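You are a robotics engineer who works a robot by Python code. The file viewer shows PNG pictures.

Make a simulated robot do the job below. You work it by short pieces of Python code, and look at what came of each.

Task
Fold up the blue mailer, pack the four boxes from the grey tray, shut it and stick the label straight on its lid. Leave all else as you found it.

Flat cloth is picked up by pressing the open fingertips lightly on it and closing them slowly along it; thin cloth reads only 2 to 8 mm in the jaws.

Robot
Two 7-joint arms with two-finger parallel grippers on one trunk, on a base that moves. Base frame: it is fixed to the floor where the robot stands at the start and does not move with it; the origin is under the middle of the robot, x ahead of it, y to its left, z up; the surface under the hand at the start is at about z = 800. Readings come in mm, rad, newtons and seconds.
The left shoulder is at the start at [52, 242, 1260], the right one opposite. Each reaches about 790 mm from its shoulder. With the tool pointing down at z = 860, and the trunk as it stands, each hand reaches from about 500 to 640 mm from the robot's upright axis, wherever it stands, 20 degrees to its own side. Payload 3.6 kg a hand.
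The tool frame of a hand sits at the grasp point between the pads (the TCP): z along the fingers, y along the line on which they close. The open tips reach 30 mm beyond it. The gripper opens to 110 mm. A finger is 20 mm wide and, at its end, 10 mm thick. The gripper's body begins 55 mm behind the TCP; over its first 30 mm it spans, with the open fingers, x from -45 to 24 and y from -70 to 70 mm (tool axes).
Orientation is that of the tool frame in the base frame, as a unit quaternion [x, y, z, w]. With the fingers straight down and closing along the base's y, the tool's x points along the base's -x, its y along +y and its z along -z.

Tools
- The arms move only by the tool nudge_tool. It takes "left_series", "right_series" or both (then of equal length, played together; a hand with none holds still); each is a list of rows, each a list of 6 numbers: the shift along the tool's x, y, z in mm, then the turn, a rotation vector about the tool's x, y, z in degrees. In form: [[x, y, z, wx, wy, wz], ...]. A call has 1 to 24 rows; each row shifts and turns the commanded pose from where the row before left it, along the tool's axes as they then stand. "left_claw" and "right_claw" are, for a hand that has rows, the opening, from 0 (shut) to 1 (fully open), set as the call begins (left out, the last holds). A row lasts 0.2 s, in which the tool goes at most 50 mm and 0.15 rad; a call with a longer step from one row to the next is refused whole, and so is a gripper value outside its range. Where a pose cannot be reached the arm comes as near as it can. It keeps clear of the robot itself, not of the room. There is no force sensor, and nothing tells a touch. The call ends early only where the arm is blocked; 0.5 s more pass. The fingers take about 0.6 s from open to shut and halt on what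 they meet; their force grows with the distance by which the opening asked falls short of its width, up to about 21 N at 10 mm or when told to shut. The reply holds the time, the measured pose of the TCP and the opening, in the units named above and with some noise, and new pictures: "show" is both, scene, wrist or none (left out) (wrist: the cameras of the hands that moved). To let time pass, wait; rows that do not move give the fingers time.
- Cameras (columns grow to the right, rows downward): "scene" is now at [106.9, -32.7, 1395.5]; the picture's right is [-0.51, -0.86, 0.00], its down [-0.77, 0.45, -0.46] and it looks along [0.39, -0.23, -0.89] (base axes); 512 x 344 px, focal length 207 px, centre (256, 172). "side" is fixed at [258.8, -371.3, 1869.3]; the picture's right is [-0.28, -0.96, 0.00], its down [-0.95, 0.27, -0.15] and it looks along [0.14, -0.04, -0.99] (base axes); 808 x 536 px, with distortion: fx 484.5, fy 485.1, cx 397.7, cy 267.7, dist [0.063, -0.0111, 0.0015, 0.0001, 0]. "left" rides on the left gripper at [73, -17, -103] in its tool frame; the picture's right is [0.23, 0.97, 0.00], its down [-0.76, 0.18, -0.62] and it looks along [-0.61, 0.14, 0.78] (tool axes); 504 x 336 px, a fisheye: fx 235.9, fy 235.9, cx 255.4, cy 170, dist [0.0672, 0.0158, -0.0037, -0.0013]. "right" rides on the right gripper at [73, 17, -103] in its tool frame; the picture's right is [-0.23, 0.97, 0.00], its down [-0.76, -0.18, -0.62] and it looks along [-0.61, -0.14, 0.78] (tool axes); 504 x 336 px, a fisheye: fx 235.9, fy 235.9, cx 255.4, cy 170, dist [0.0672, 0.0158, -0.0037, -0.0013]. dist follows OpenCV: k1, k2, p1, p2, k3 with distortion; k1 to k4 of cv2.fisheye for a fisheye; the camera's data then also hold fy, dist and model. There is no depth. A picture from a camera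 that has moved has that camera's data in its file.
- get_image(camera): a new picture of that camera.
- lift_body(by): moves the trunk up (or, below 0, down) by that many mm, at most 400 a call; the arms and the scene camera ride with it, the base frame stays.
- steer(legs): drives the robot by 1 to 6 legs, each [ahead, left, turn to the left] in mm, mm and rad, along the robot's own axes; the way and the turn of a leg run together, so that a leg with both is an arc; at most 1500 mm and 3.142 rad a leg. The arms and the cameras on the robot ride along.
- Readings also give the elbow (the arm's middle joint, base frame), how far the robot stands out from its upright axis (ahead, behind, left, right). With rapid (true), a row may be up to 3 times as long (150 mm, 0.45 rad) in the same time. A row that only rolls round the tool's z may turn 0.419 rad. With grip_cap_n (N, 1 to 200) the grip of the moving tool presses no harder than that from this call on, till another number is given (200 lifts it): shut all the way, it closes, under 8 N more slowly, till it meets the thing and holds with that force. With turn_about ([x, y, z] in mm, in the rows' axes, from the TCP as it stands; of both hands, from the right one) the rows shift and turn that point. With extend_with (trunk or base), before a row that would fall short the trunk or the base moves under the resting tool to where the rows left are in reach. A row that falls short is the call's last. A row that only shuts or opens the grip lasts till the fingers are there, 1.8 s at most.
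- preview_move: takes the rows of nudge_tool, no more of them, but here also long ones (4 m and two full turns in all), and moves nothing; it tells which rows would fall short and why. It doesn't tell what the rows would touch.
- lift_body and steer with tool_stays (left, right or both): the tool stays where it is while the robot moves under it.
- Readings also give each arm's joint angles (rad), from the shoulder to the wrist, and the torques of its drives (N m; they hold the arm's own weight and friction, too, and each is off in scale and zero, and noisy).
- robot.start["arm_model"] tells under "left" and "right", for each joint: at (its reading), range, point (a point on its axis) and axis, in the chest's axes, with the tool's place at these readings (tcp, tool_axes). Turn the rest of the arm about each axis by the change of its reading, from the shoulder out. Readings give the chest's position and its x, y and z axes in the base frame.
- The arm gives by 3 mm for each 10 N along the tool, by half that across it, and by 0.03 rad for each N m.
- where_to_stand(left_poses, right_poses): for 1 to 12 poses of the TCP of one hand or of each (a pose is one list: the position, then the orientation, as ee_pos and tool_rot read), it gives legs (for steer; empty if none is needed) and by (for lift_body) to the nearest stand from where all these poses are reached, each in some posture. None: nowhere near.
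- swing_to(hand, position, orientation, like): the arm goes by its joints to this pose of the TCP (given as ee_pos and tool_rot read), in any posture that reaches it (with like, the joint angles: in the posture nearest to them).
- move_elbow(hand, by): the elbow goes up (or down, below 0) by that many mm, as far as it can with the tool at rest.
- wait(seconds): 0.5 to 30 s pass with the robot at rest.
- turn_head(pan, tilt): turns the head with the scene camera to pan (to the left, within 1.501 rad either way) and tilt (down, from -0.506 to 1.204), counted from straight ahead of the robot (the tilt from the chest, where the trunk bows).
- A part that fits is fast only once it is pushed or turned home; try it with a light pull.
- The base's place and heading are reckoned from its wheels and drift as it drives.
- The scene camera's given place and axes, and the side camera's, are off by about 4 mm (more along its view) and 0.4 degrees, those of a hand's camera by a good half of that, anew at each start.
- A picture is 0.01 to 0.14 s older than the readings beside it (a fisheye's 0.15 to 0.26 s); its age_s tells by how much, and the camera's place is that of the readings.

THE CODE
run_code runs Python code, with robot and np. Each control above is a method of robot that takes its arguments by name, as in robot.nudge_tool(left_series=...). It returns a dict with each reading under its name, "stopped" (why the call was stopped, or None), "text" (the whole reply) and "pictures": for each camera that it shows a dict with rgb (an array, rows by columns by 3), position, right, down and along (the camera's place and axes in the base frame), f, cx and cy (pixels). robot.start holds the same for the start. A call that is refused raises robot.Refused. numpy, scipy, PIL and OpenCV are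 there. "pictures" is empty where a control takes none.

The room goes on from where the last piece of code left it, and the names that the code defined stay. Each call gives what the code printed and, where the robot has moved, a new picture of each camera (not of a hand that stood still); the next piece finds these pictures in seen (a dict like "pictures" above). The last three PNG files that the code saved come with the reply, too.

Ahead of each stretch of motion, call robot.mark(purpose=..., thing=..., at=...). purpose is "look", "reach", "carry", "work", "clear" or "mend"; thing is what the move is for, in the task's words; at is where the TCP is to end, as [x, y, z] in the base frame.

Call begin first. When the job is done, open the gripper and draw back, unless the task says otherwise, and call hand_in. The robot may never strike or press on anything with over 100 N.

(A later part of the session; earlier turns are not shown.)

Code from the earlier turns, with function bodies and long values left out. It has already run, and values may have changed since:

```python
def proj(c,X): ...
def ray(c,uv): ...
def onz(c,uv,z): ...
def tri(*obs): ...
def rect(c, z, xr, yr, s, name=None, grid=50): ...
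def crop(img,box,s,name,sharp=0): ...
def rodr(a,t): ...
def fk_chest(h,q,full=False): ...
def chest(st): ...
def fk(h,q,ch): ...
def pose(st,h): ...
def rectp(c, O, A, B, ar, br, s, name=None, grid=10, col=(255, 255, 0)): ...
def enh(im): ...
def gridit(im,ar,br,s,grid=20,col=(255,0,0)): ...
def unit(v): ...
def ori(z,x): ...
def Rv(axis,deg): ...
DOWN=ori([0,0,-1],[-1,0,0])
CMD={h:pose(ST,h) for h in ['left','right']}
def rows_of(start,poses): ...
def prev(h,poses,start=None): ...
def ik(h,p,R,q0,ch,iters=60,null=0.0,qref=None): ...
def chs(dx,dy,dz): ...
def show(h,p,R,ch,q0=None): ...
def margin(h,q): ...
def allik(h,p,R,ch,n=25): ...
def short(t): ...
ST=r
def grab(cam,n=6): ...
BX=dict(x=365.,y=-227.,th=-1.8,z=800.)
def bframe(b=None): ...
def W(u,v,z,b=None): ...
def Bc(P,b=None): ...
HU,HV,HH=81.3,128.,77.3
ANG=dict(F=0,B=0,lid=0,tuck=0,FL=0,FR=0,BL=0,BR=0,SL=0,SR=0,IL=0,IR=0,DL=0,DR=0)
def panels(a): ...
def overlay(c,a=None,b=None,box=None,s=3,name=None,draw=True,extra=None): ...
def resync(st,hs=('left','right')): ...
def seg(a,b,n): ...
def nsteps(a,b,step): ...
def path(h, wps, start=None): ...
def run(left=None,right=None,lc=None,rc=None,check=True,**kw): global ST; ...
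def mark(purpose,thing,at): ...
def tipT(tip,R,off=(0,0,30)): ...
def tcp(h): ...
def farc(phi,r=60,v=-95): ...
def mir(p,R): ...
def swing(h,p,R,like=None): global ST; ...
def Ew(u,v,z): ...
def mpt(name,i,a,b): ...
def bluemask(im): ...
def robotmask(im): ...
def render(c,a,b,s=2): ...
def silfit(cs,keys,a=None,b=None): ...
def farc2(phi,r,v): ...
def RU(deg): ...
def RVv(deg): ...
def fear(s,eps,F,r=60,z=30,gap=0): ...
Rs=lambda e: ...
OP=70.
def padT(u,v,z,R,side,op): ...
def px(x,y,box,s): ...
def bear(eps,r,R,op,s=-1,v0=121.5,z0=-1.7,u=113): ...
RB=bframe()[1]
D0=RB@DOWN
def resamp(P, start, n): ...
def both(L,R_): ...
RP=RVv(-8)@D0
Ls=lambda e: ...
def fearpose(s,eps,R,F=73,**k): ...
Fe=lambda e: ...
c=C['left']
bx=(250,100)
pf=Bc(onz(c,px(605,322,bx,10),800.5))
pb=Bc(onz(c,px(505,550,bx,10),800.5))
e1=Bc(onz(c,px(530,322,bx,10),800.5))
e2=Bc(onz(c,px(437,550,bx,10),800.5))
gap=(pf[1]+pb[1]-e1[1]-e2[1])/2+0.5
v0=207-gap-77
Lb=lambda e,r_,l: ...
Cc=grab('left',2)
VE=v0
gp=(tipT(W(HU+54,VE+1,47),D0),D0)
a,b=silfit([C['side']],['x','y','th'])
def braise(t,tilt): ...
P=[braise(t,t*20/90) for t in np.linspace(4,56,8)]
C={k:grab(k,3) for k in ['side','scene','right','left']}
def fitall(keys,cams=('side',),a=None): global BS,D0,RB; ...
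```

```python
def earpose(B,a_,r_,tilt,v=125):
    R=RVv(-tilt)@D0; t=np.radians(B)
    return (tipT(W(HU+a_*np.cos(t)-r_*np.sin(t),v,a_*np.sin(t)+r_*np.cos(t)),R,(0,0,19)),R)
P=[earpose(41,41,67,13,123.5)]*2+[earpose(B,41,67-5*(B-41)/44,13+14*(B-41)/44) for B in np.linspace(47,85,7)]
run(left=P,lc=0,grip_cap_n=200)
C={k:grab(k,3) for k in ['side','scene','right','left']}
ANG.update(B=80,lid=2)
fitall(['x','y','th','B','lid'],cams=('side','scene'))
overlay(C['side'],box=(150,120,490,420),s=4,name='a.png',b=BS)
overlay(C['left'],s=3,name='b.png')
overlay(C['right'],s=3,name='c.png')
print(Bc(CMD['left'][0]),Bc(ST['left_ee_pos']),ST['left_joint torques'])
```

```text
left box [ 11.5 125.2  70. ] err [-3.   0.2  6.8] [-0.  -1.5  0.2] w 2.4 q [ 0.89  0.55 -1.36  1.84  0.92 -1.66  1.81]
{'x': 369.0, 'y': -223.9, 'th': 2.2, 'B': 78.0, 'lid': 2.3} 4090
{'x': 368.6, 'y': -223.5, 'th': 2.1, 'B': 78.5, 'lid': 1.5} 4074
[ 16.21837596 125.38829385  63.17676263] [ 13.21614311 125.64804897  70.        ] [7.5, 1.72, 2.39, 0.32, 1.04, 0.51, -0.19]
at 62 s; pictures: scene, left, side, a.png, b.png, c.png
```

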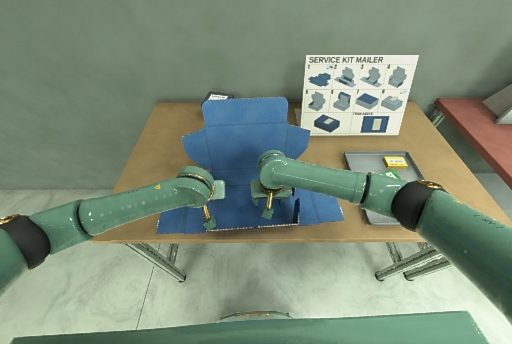

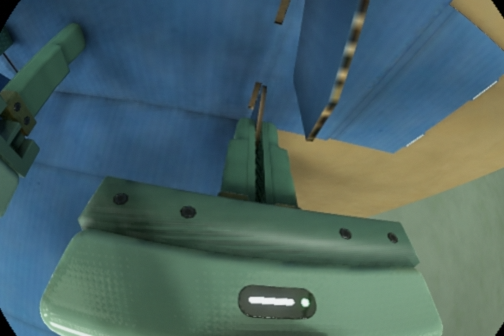

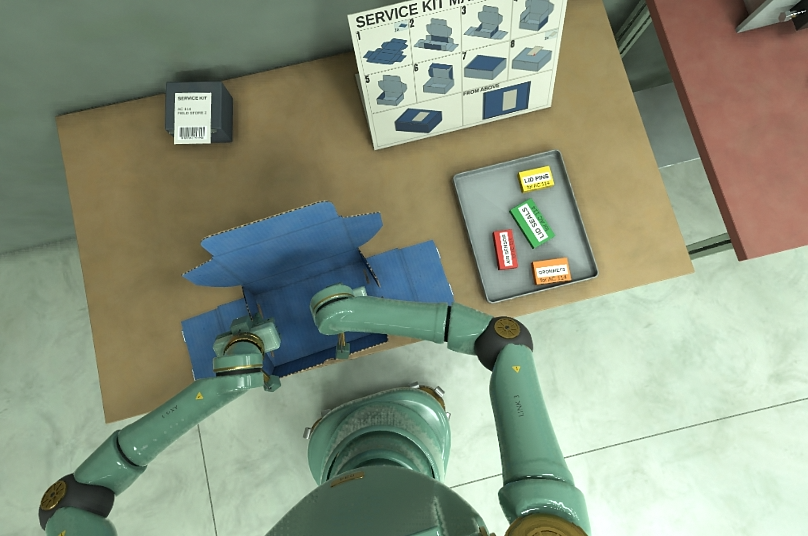

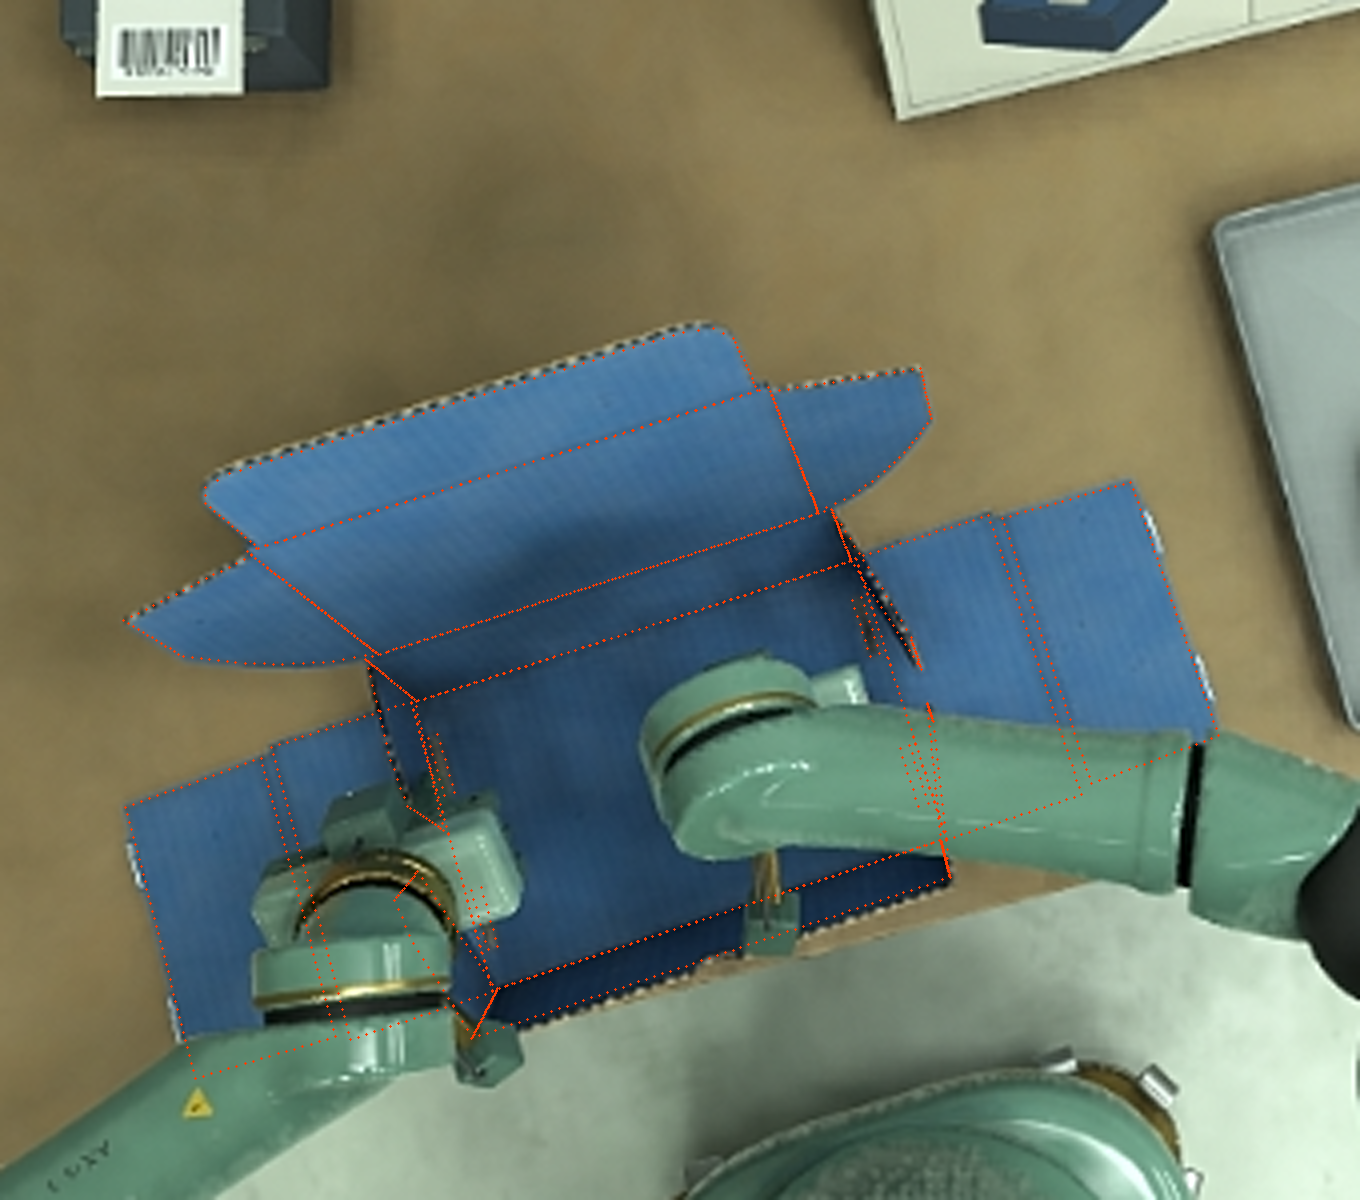

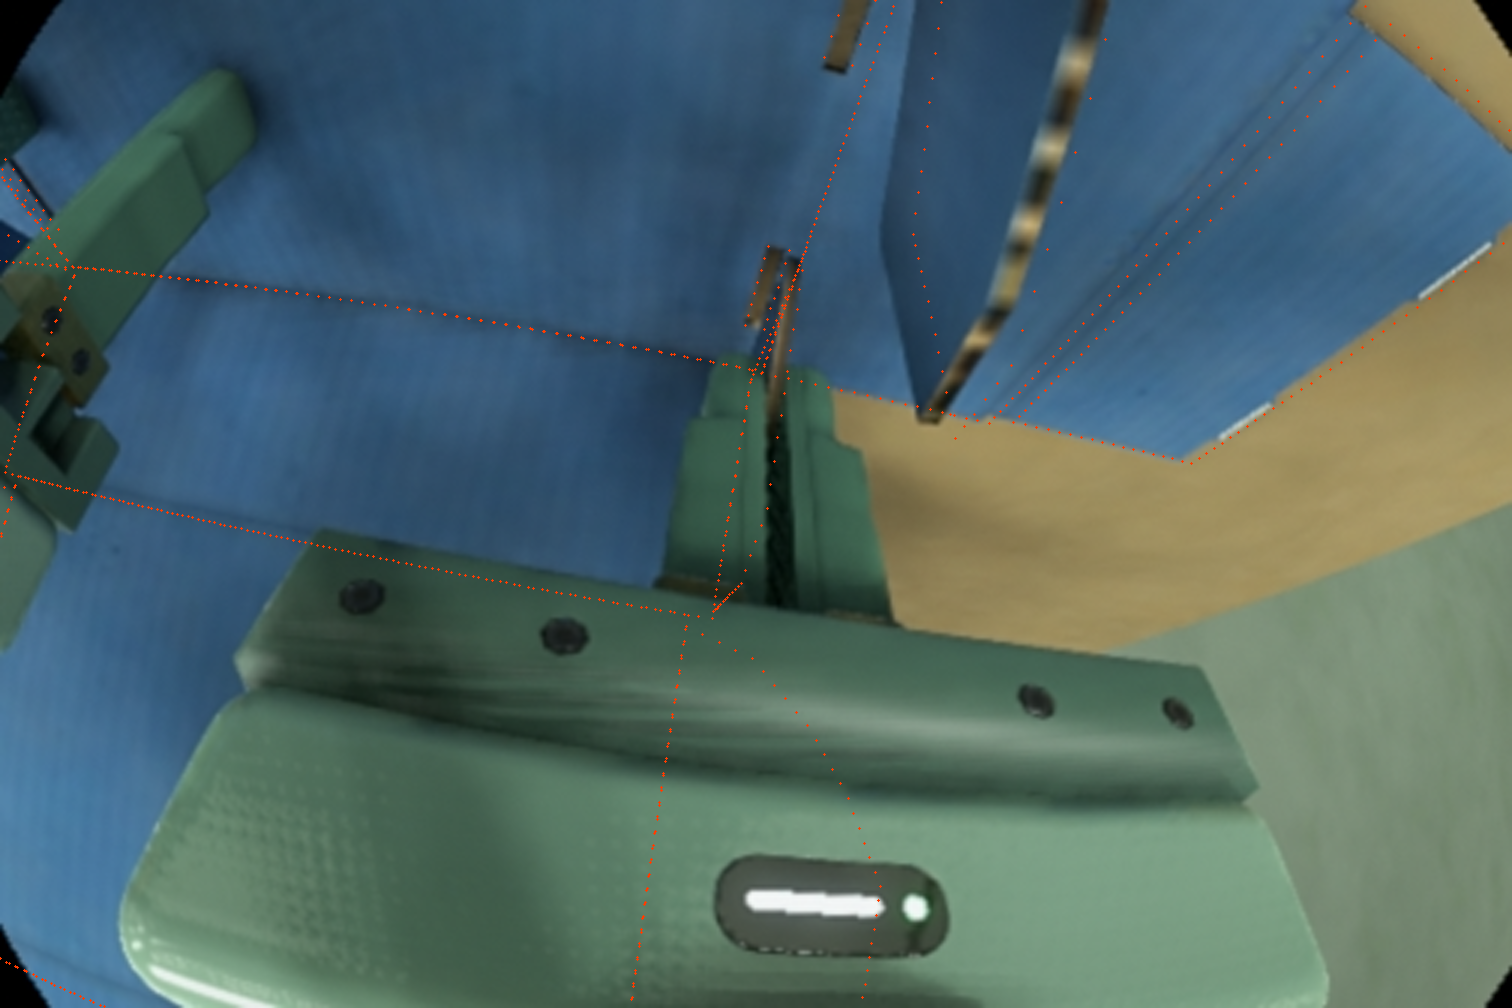

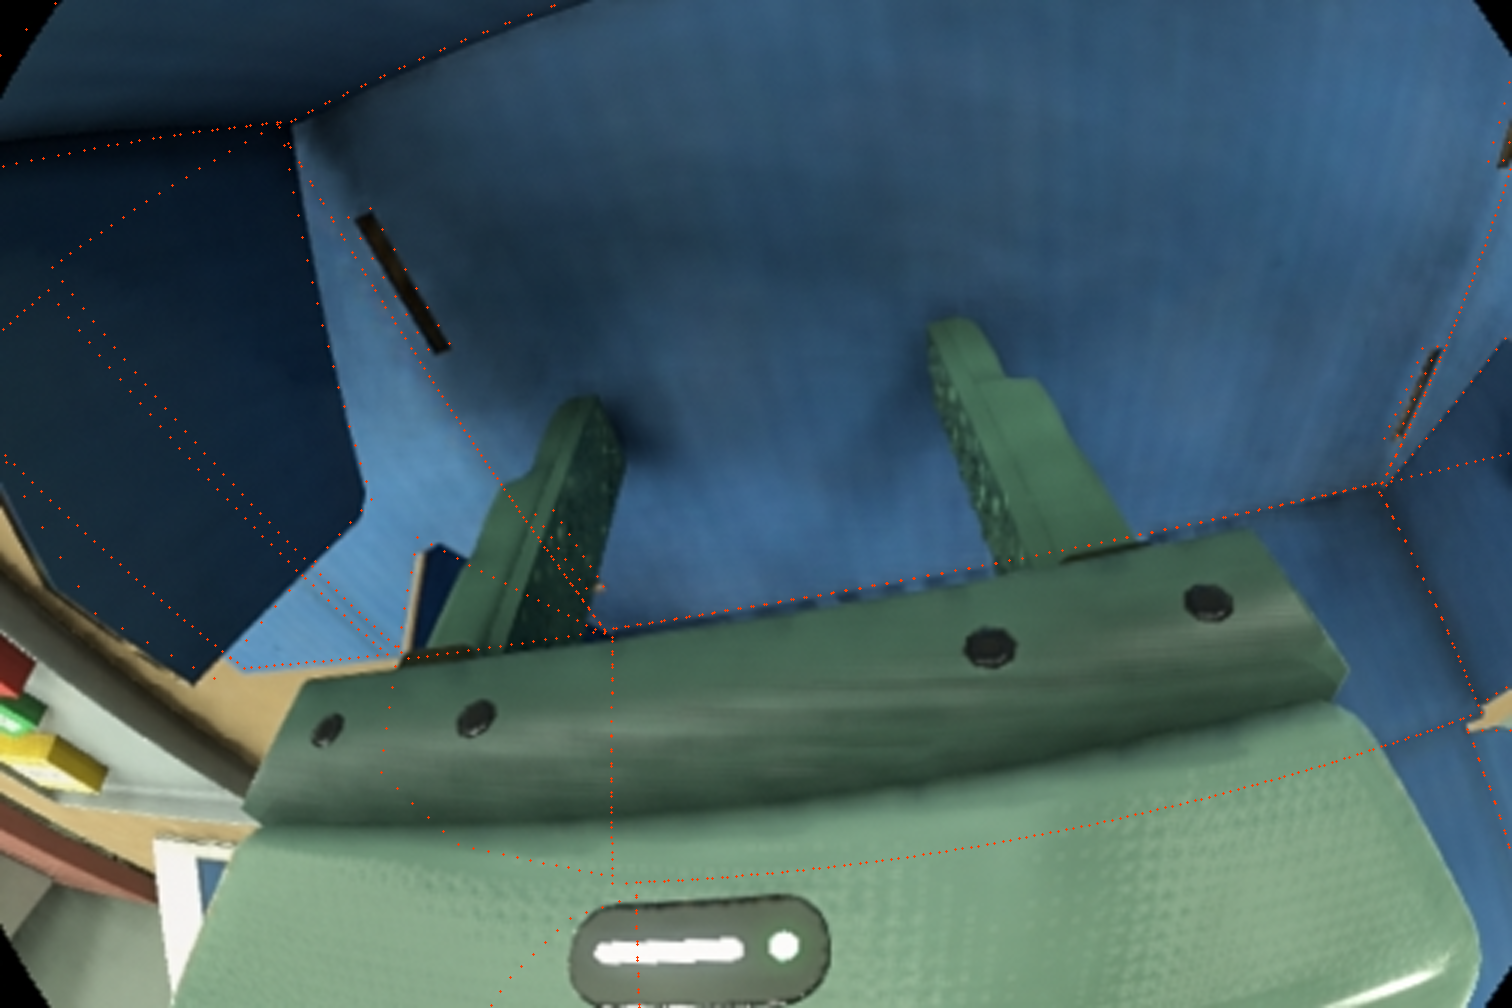

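```python
run(left=[earpose(B,40.5,67.5,27) for B in (87,89,90)])
C={k:grab(k,3) for k in ['side','scene','right','left']}
ANG.update(B=88)
fitall(['x','y','th','B'],cams=('side','scene'))
RH=RVv(-12)@D0
P=path('right',[(tipT(W(3,-57,45),RP),RP,25),(tipT(W(10,-68,88),RH),RH,25),(tipT(W(20,-100,95),RH),RH,20),(tipT(W(28,-128,92),RH),RH,20)])
mark('reach','blue mailer right back ear (hold the wall)',tipT(W(30,-125,0),RH))
run(right=P,rc=0.45)
C={k:grab(k,3) for k in ['side','scene','right','left']}
fitall(['x','y','th','B'],cams=('side','scene'))
overlay(C['side'],box=(150,120,490,420),s=4,name='a.png',b=BS)
overlay(C['right'],s=3,name='c.png')
```

```text
left box [  5.2 126.6  60.5] err [0.  1.6 3.1] [ 0.1 -1.2  0. ] w 2.6 q [ 0.87  0.56 -1.37  1.85  0.89 -1.66  1.83]
{'x': 370.0, 'y': -223.6, 'th': 2.2, 'B': 86.7} 4097
{'x': 369.1, 'y': -223.7, 'th': 2.1, 'B': 86.4} 4078
right box [  21.4 -128.1  121.2] err [-0.4 -0.2 -0.1] [-0.1  0.2 -0.1] w 49.3 q [ 1.1   0.55 -1.32  1.75  1.48 -1.81  1.67]
{'x': 370.0, 'y': -223.1, 'th': 1.8, 'B': 87.2} 3962
{'x': 368.7, 'y': -223.3, 'th': 1.9, 'B': 86.9} 3925
at 66 s; pictures: scene, right, left, side, a.png, c.png
```

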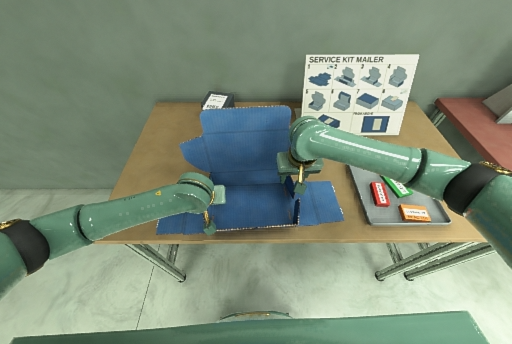

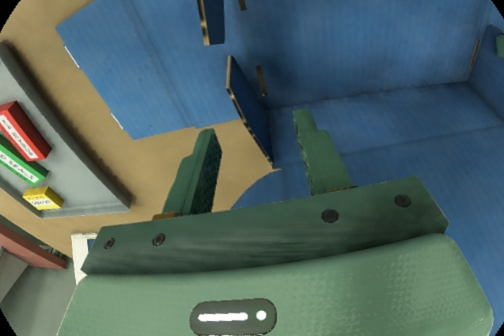

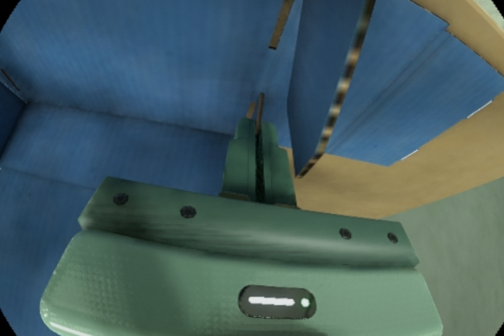

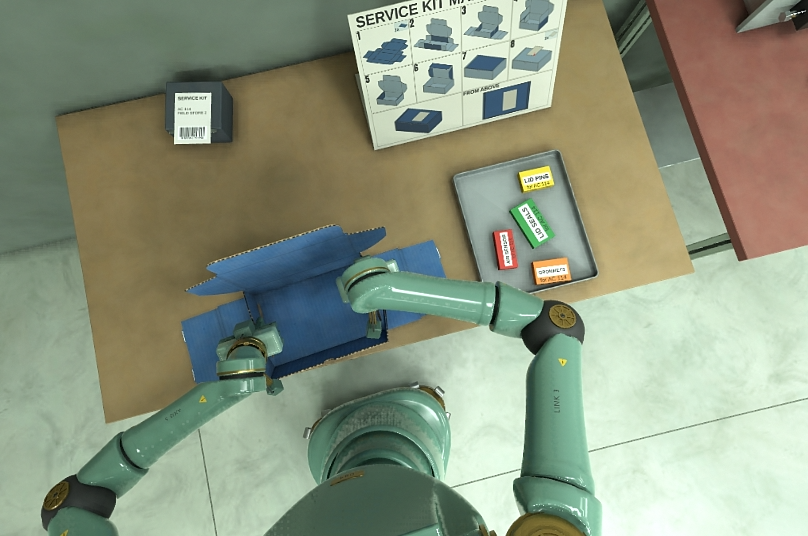

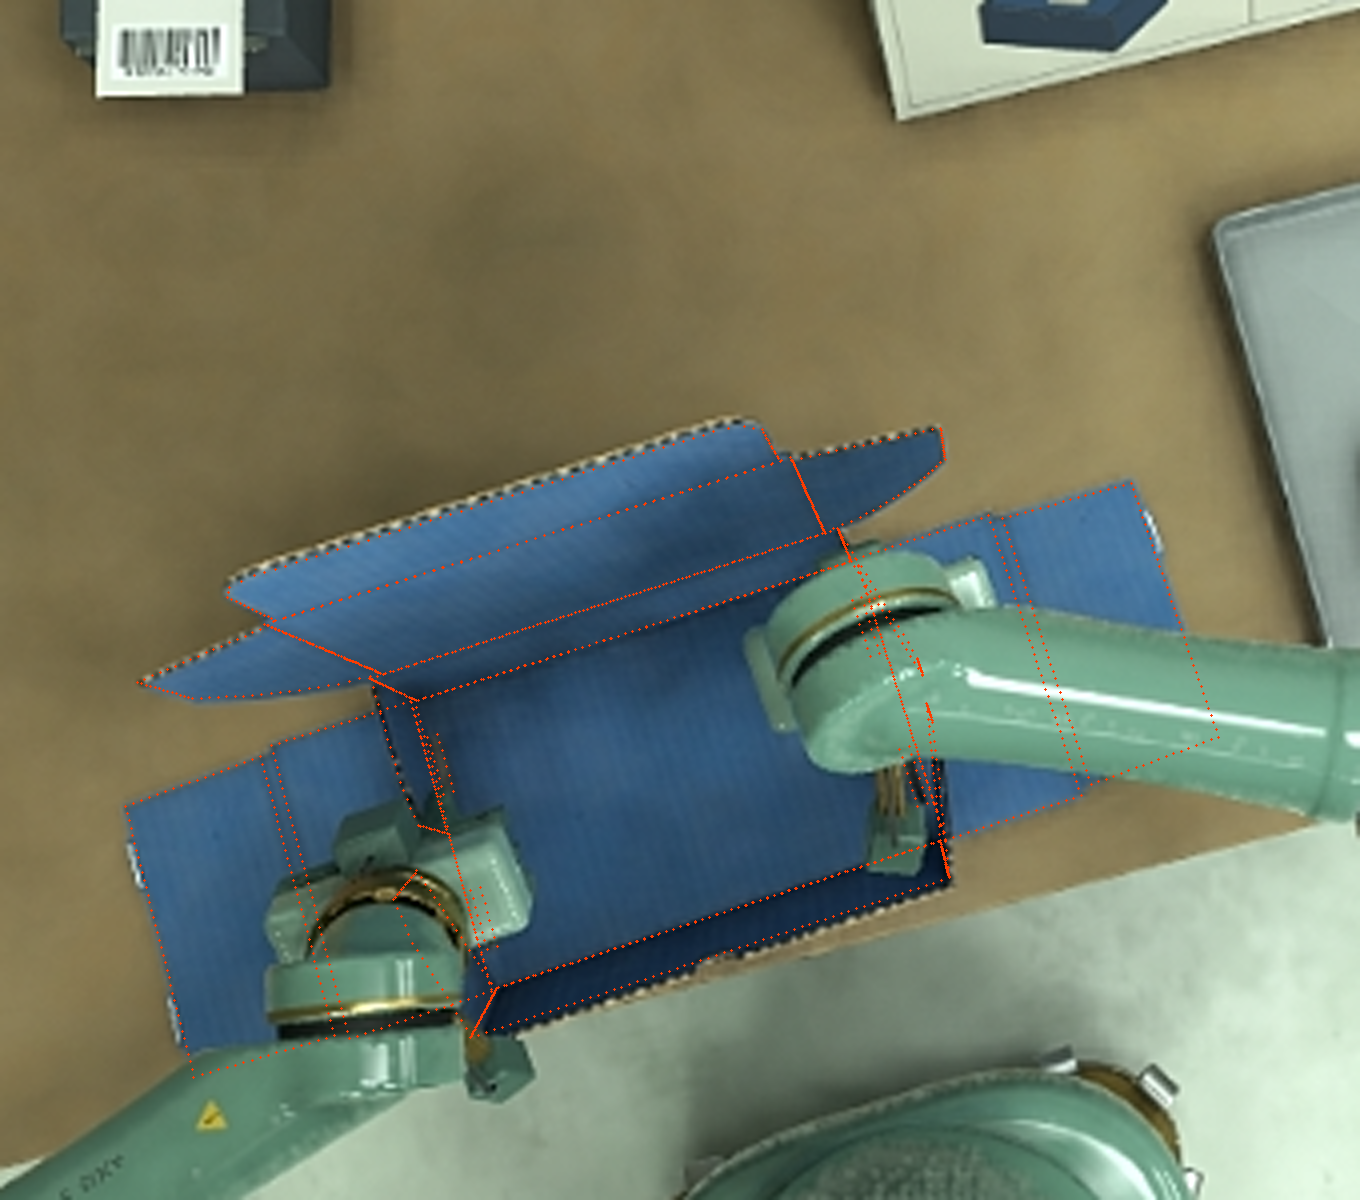

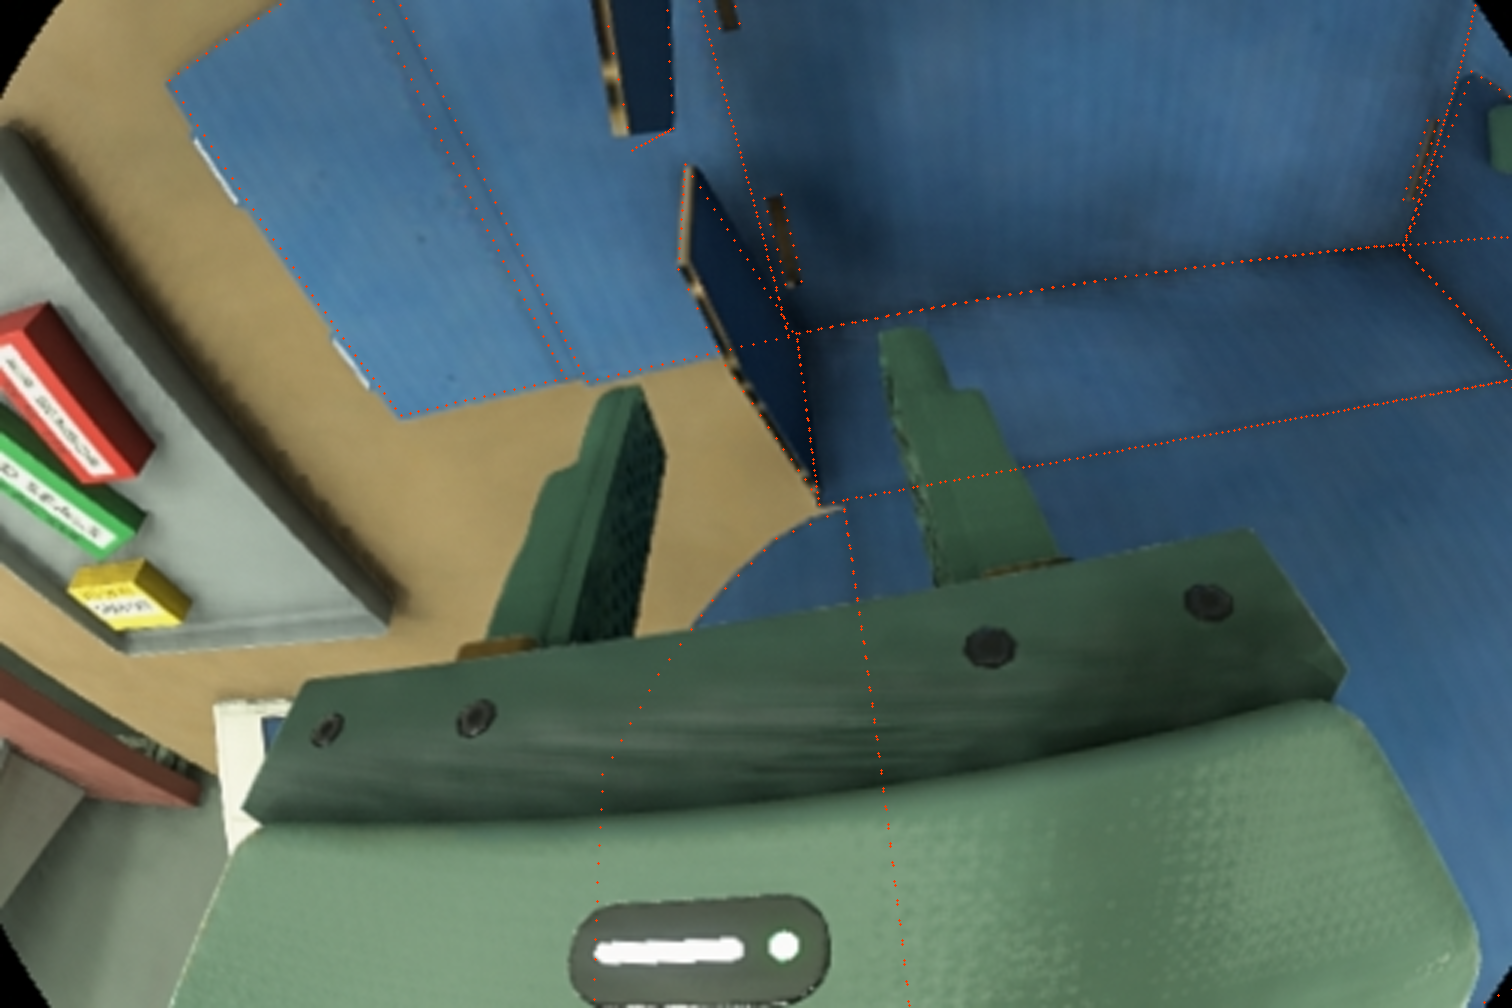

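```python
RH=RVv(-12)@D0
P=path('right',[(tipT(W(30,-127,40),RH),RH,20),(tipT(W(30,-124.5,10),RH),RH,15),(tipT(W(30,-124.5,3.2),RH),RH,4)])
run(right=P,rc=0.33)
mark('work','blue mailer (hold back wall and floor)',tipT(W(30,-124.5,-2.5),RH))
run(right=[CMD['right']]*3+path('right',[(tipT(W(30,-124.5,-2.5),RH),RH,3)]),rc=0)
C={k:grab(k,3) for k in ['side','scene','right','left']}
fitall(['x','y','th','B'],cams=('side','scene'))
overlay(C['right'],s=3,name='c.png')
```

```text
right box [  23.8 -125.    33.3] err [ 0.  -0.5  0.8] [-0.1  0.2  0.1] w 36.4 q [ 0.96  0.48 -1.35  1.55  1.25 -1.58  1.51]
right box [  23.4 -124.5   33.2] err [-0.4 -0.   6.4] [ 0.1 -0.1  0.5] w 2.4 q [ 0.96  0.48 -1.35  1.54  1.24 -1.58  1.5 ]
{'x': 369.0, 'y': -223.7, 'th': 2.0, 'B': 87.2} 3972
{'x': 369.0, 'y': -223.7, 'th': 2.0, 'B': 87.2} 3972
at 69 s; pictures: scene, right, side, c.png
```

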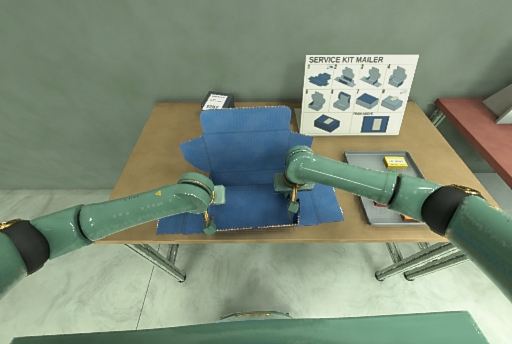

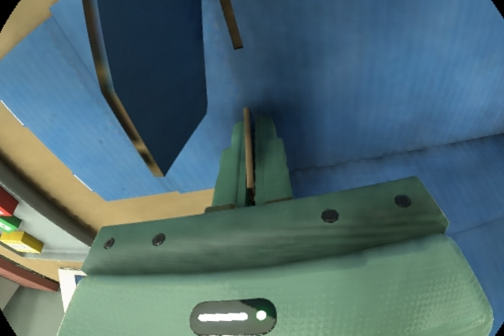

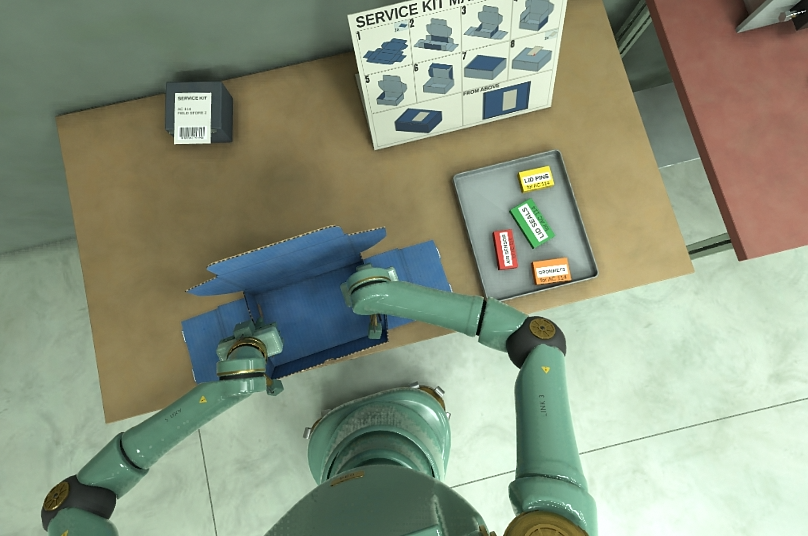

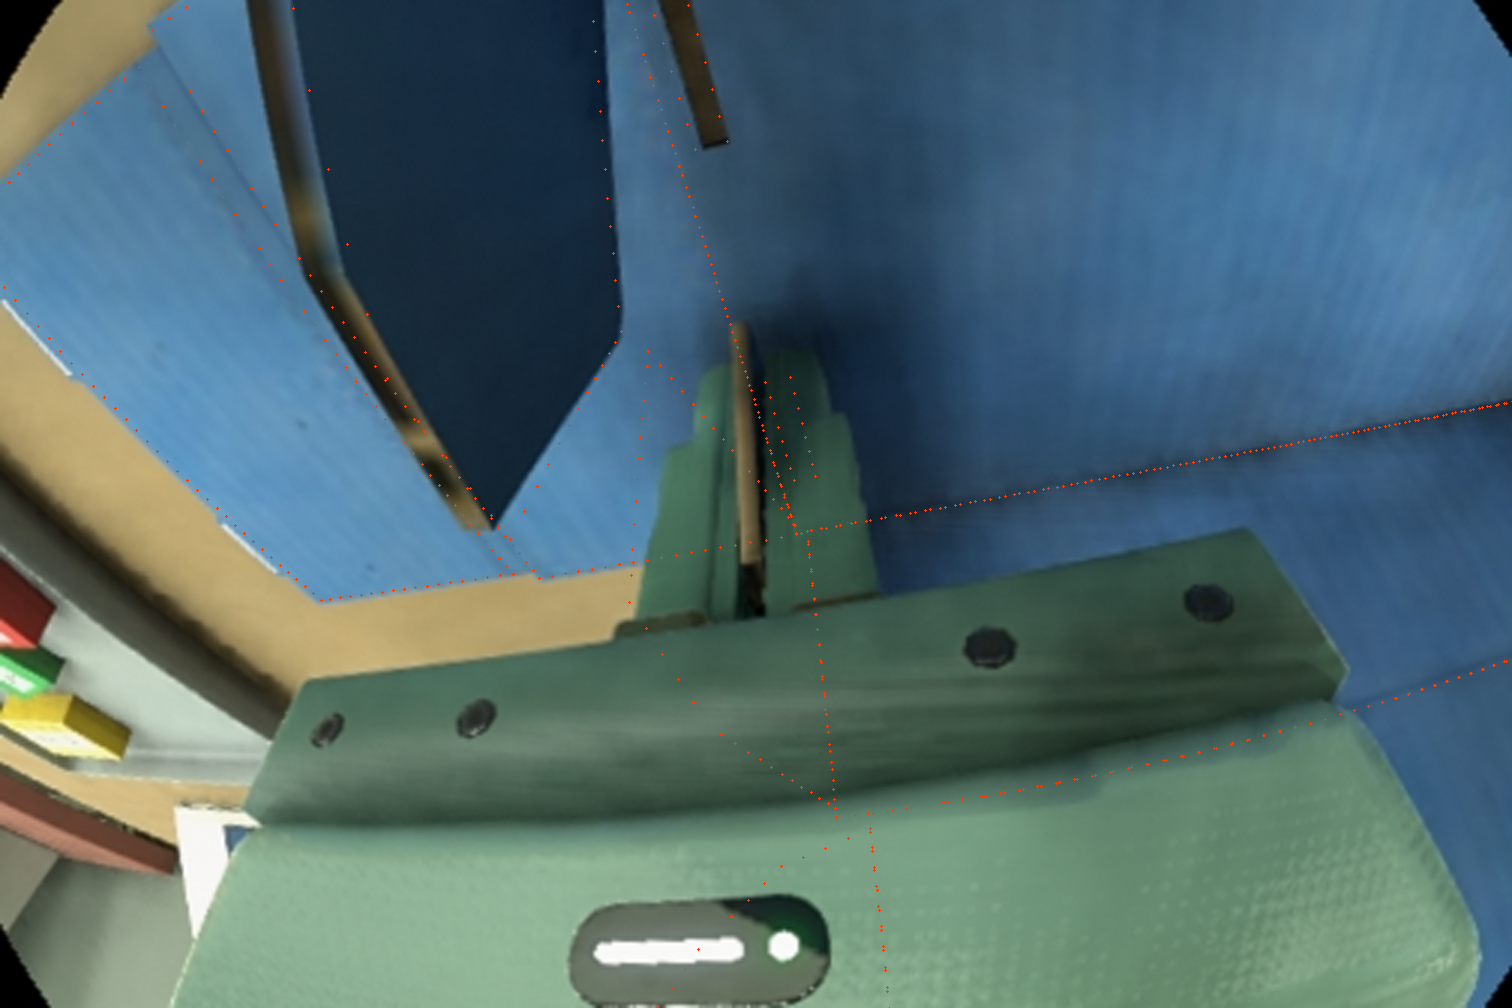

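```python
ANG.update(BR=90,BL=78,F=72)
mark('clear','blue mailer left back ear',W(10,135,130))
p0,R0=CMD['left']
P=[(p0,R0)]+path('left',[(p0+np.array([2,4,60]),RVv(-22)@D0,25)])
run(left=P,lc=0.3)
def Kpose(s,w,z,t,u=-3,off=10):
    R=RU(-s*t)@D0; return (tipT(W(u,s*w,z),R,(0,-s*off,30)),R)
mark('reach','blue mailer left side wall',Kpose(1,294,-1.5,0)[0])
P=path('left',[(tipT(W(8,175,98),RVv(-14)@D0),RVv(-14)@D0,35),Kpose(1,255,60,0)+(40,),Kpose(1,296,14,0)+(30,),Kpose(1,295,-1.5,0)+(5,)])
run(left=P,lc=0)
C={k:grab(k,4) for k in ['side','scene','right','left']}
fitall(['x','y','th','B'],cams=('side','scene'))
overlay(C['left'],s=3,name='a.png')
crop(C['left']['rgb'],(190,60,320,160),10,'b.png')
overlay(C['right'],s=3,name='c.png')
```

```text
left box [  5.3 130.9 119.7] err [-1.6  1.7  2.3] [-0.3  0.1 -0.2] w 33.2 q [ 0.97  0.58 -1.28  1.94  1.23 -1.86  1.86]
left box [ -3.8 305.9  28.5] err [-0.8  0.9  0. ] [-0.2 -0.1 -0.2] w 0.2 q [ 0.84  0.86 -1.18  1.59  1.52 -1.58  1.19]
{'x': 368.9, 'y': -223.9, 'th': 2.0, 'B': 87.3} 4042
{'x': 368.9, 'y': -223.9, 'th': 2.0, 'B': 87.3} 4042
at 73 s; pictures: scene, left, side, a.png, b.png, c.png
```

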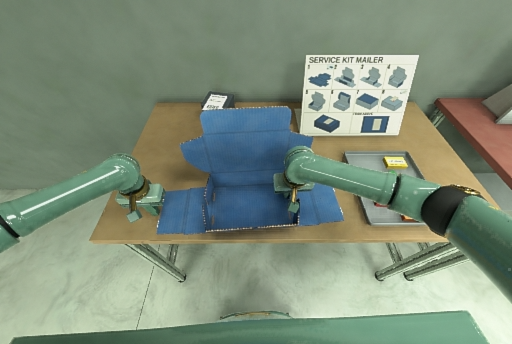

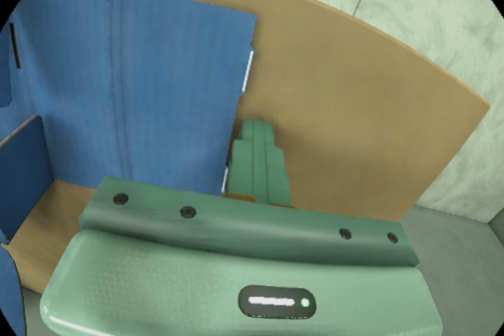

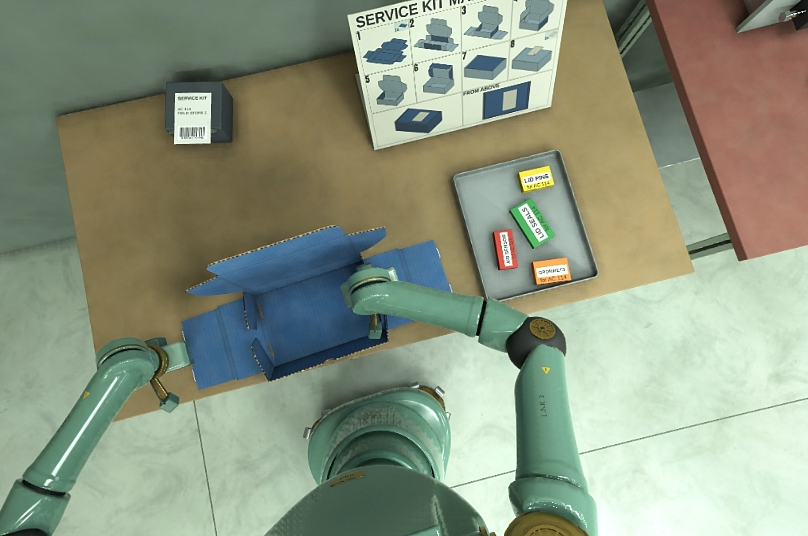

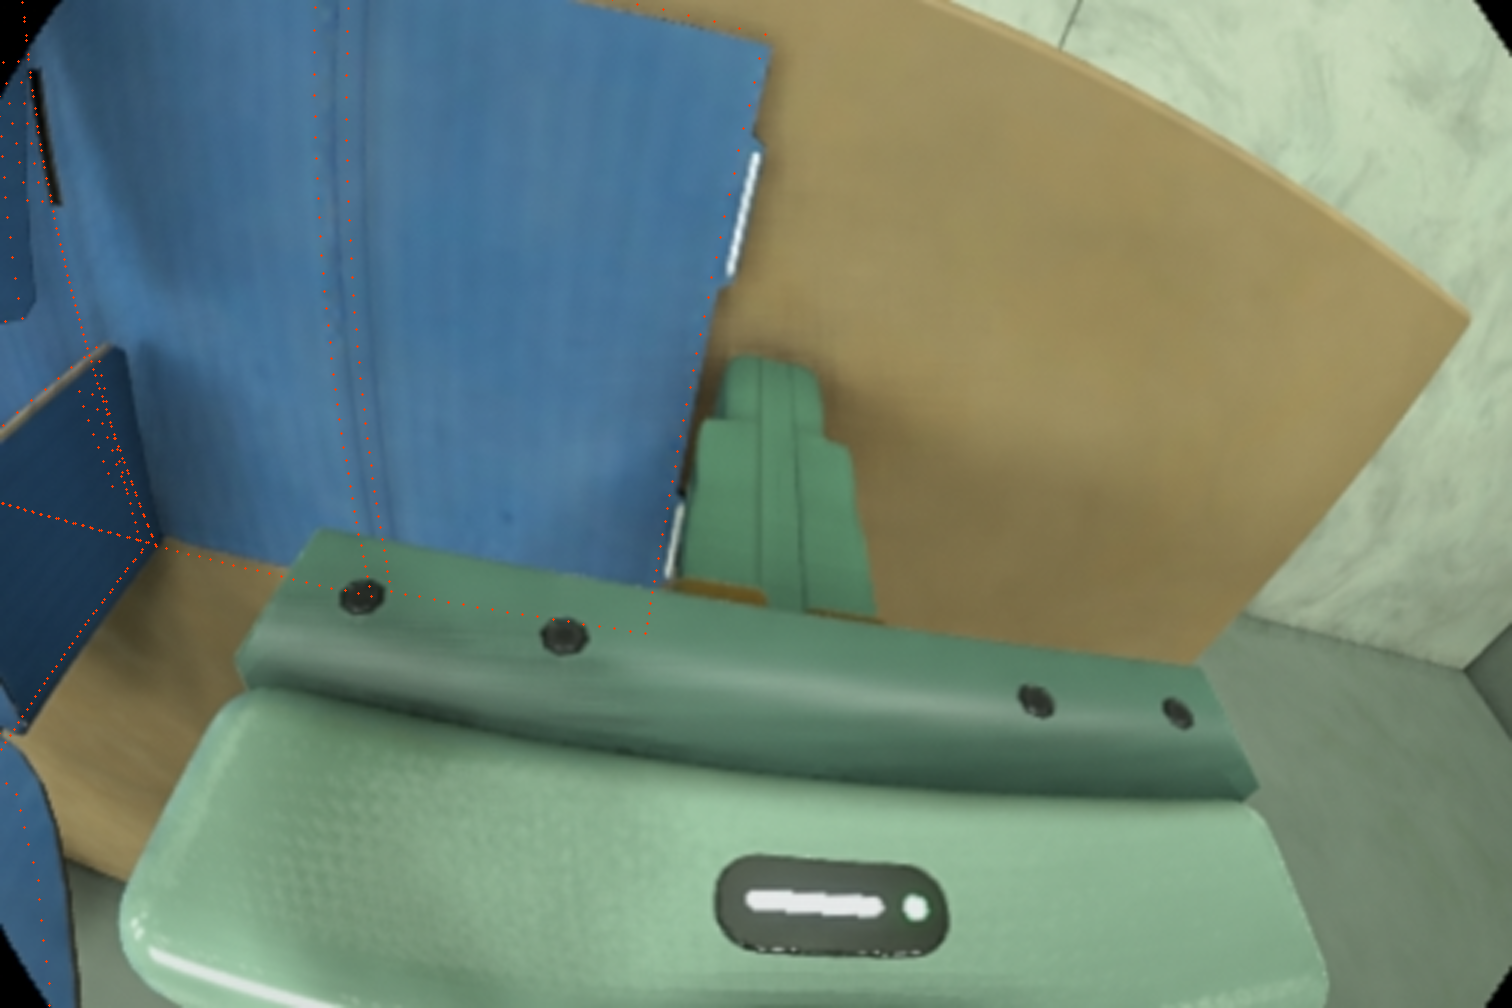

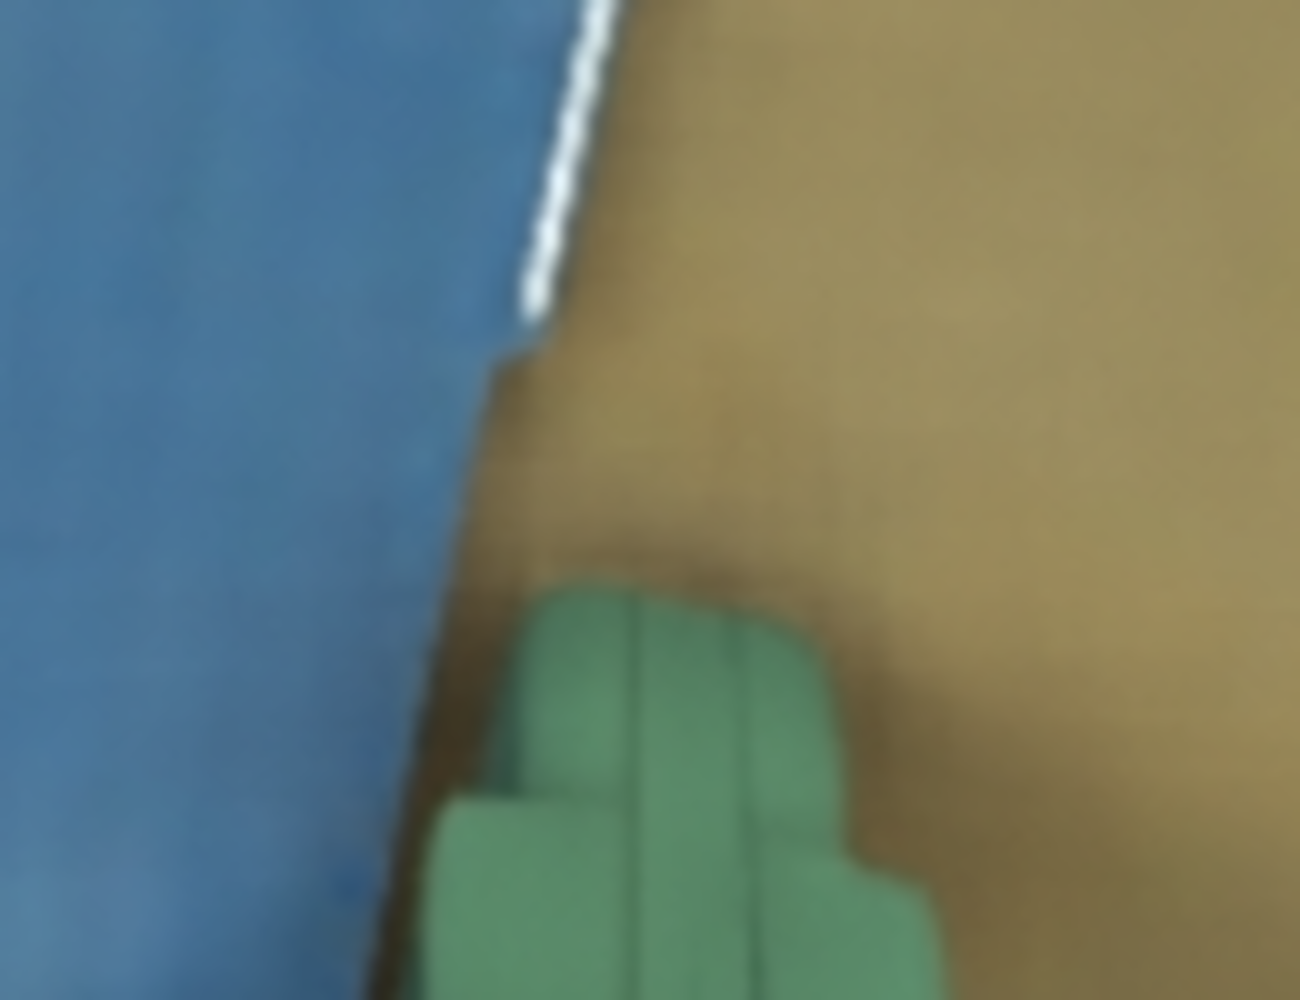

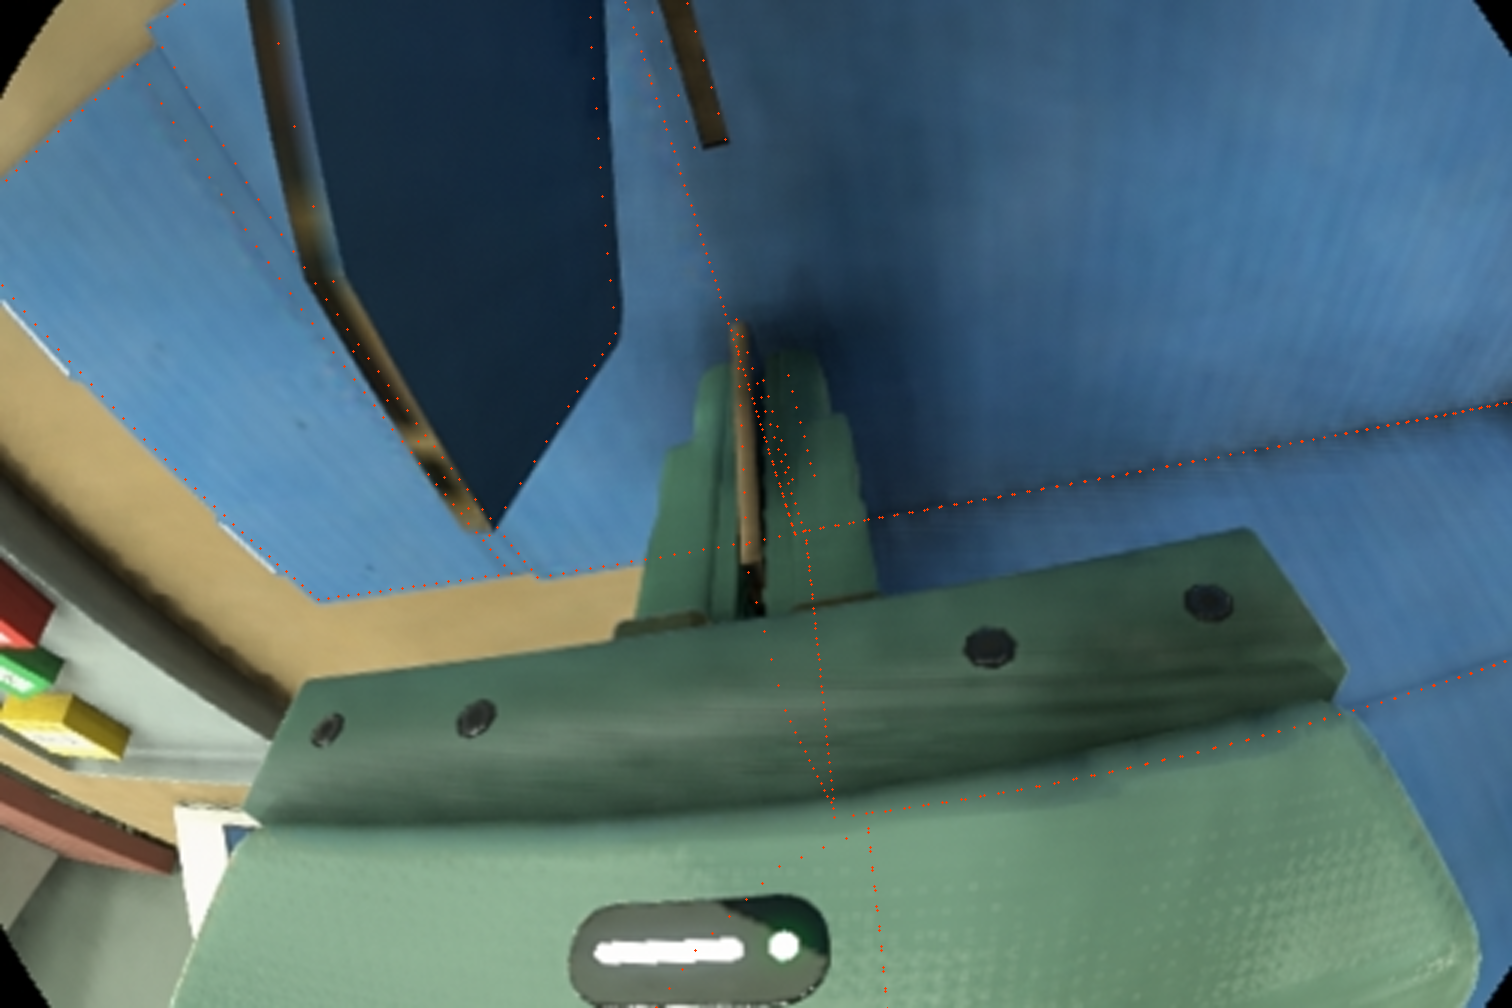

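```python
mark('work','blue mailer left side wall',Kpose(1,160,85,68)[0])
def lift_edge(s,we):
    c0=we-2.5-76.2
    P=[Kpose(s,we+1.5,-2.2,0),Kpose(s,we-1.5,-2.2,0)]
    for e,t in [(2.5,0),(6,1),(10,5),(15,12),(20,20),(25,28),(30,35)]:
        P.append(Kpose(s,c0+76.2*np.cos(np.radians(e)),-2.2+76.2*np.sin(np.radians(e)),t))
    return P
run(left=lift_edge(1,291))
C={k:grab(k,3) for k in ['side','scene','left']}
overlay(C['left'],a=dict(ANG,IL=30),s=3,name='a.png')
```

```text
left box [ -3.9 307.7  55. ] err [-1.   3.9  0.3] [-0.  -0.2 -0.2] w 0.2 q [ 0.67  0.96 -0.92  1.44  2.09 -1.32  0.52]
at 75 s; pictures: scene, left, side, a.png
```

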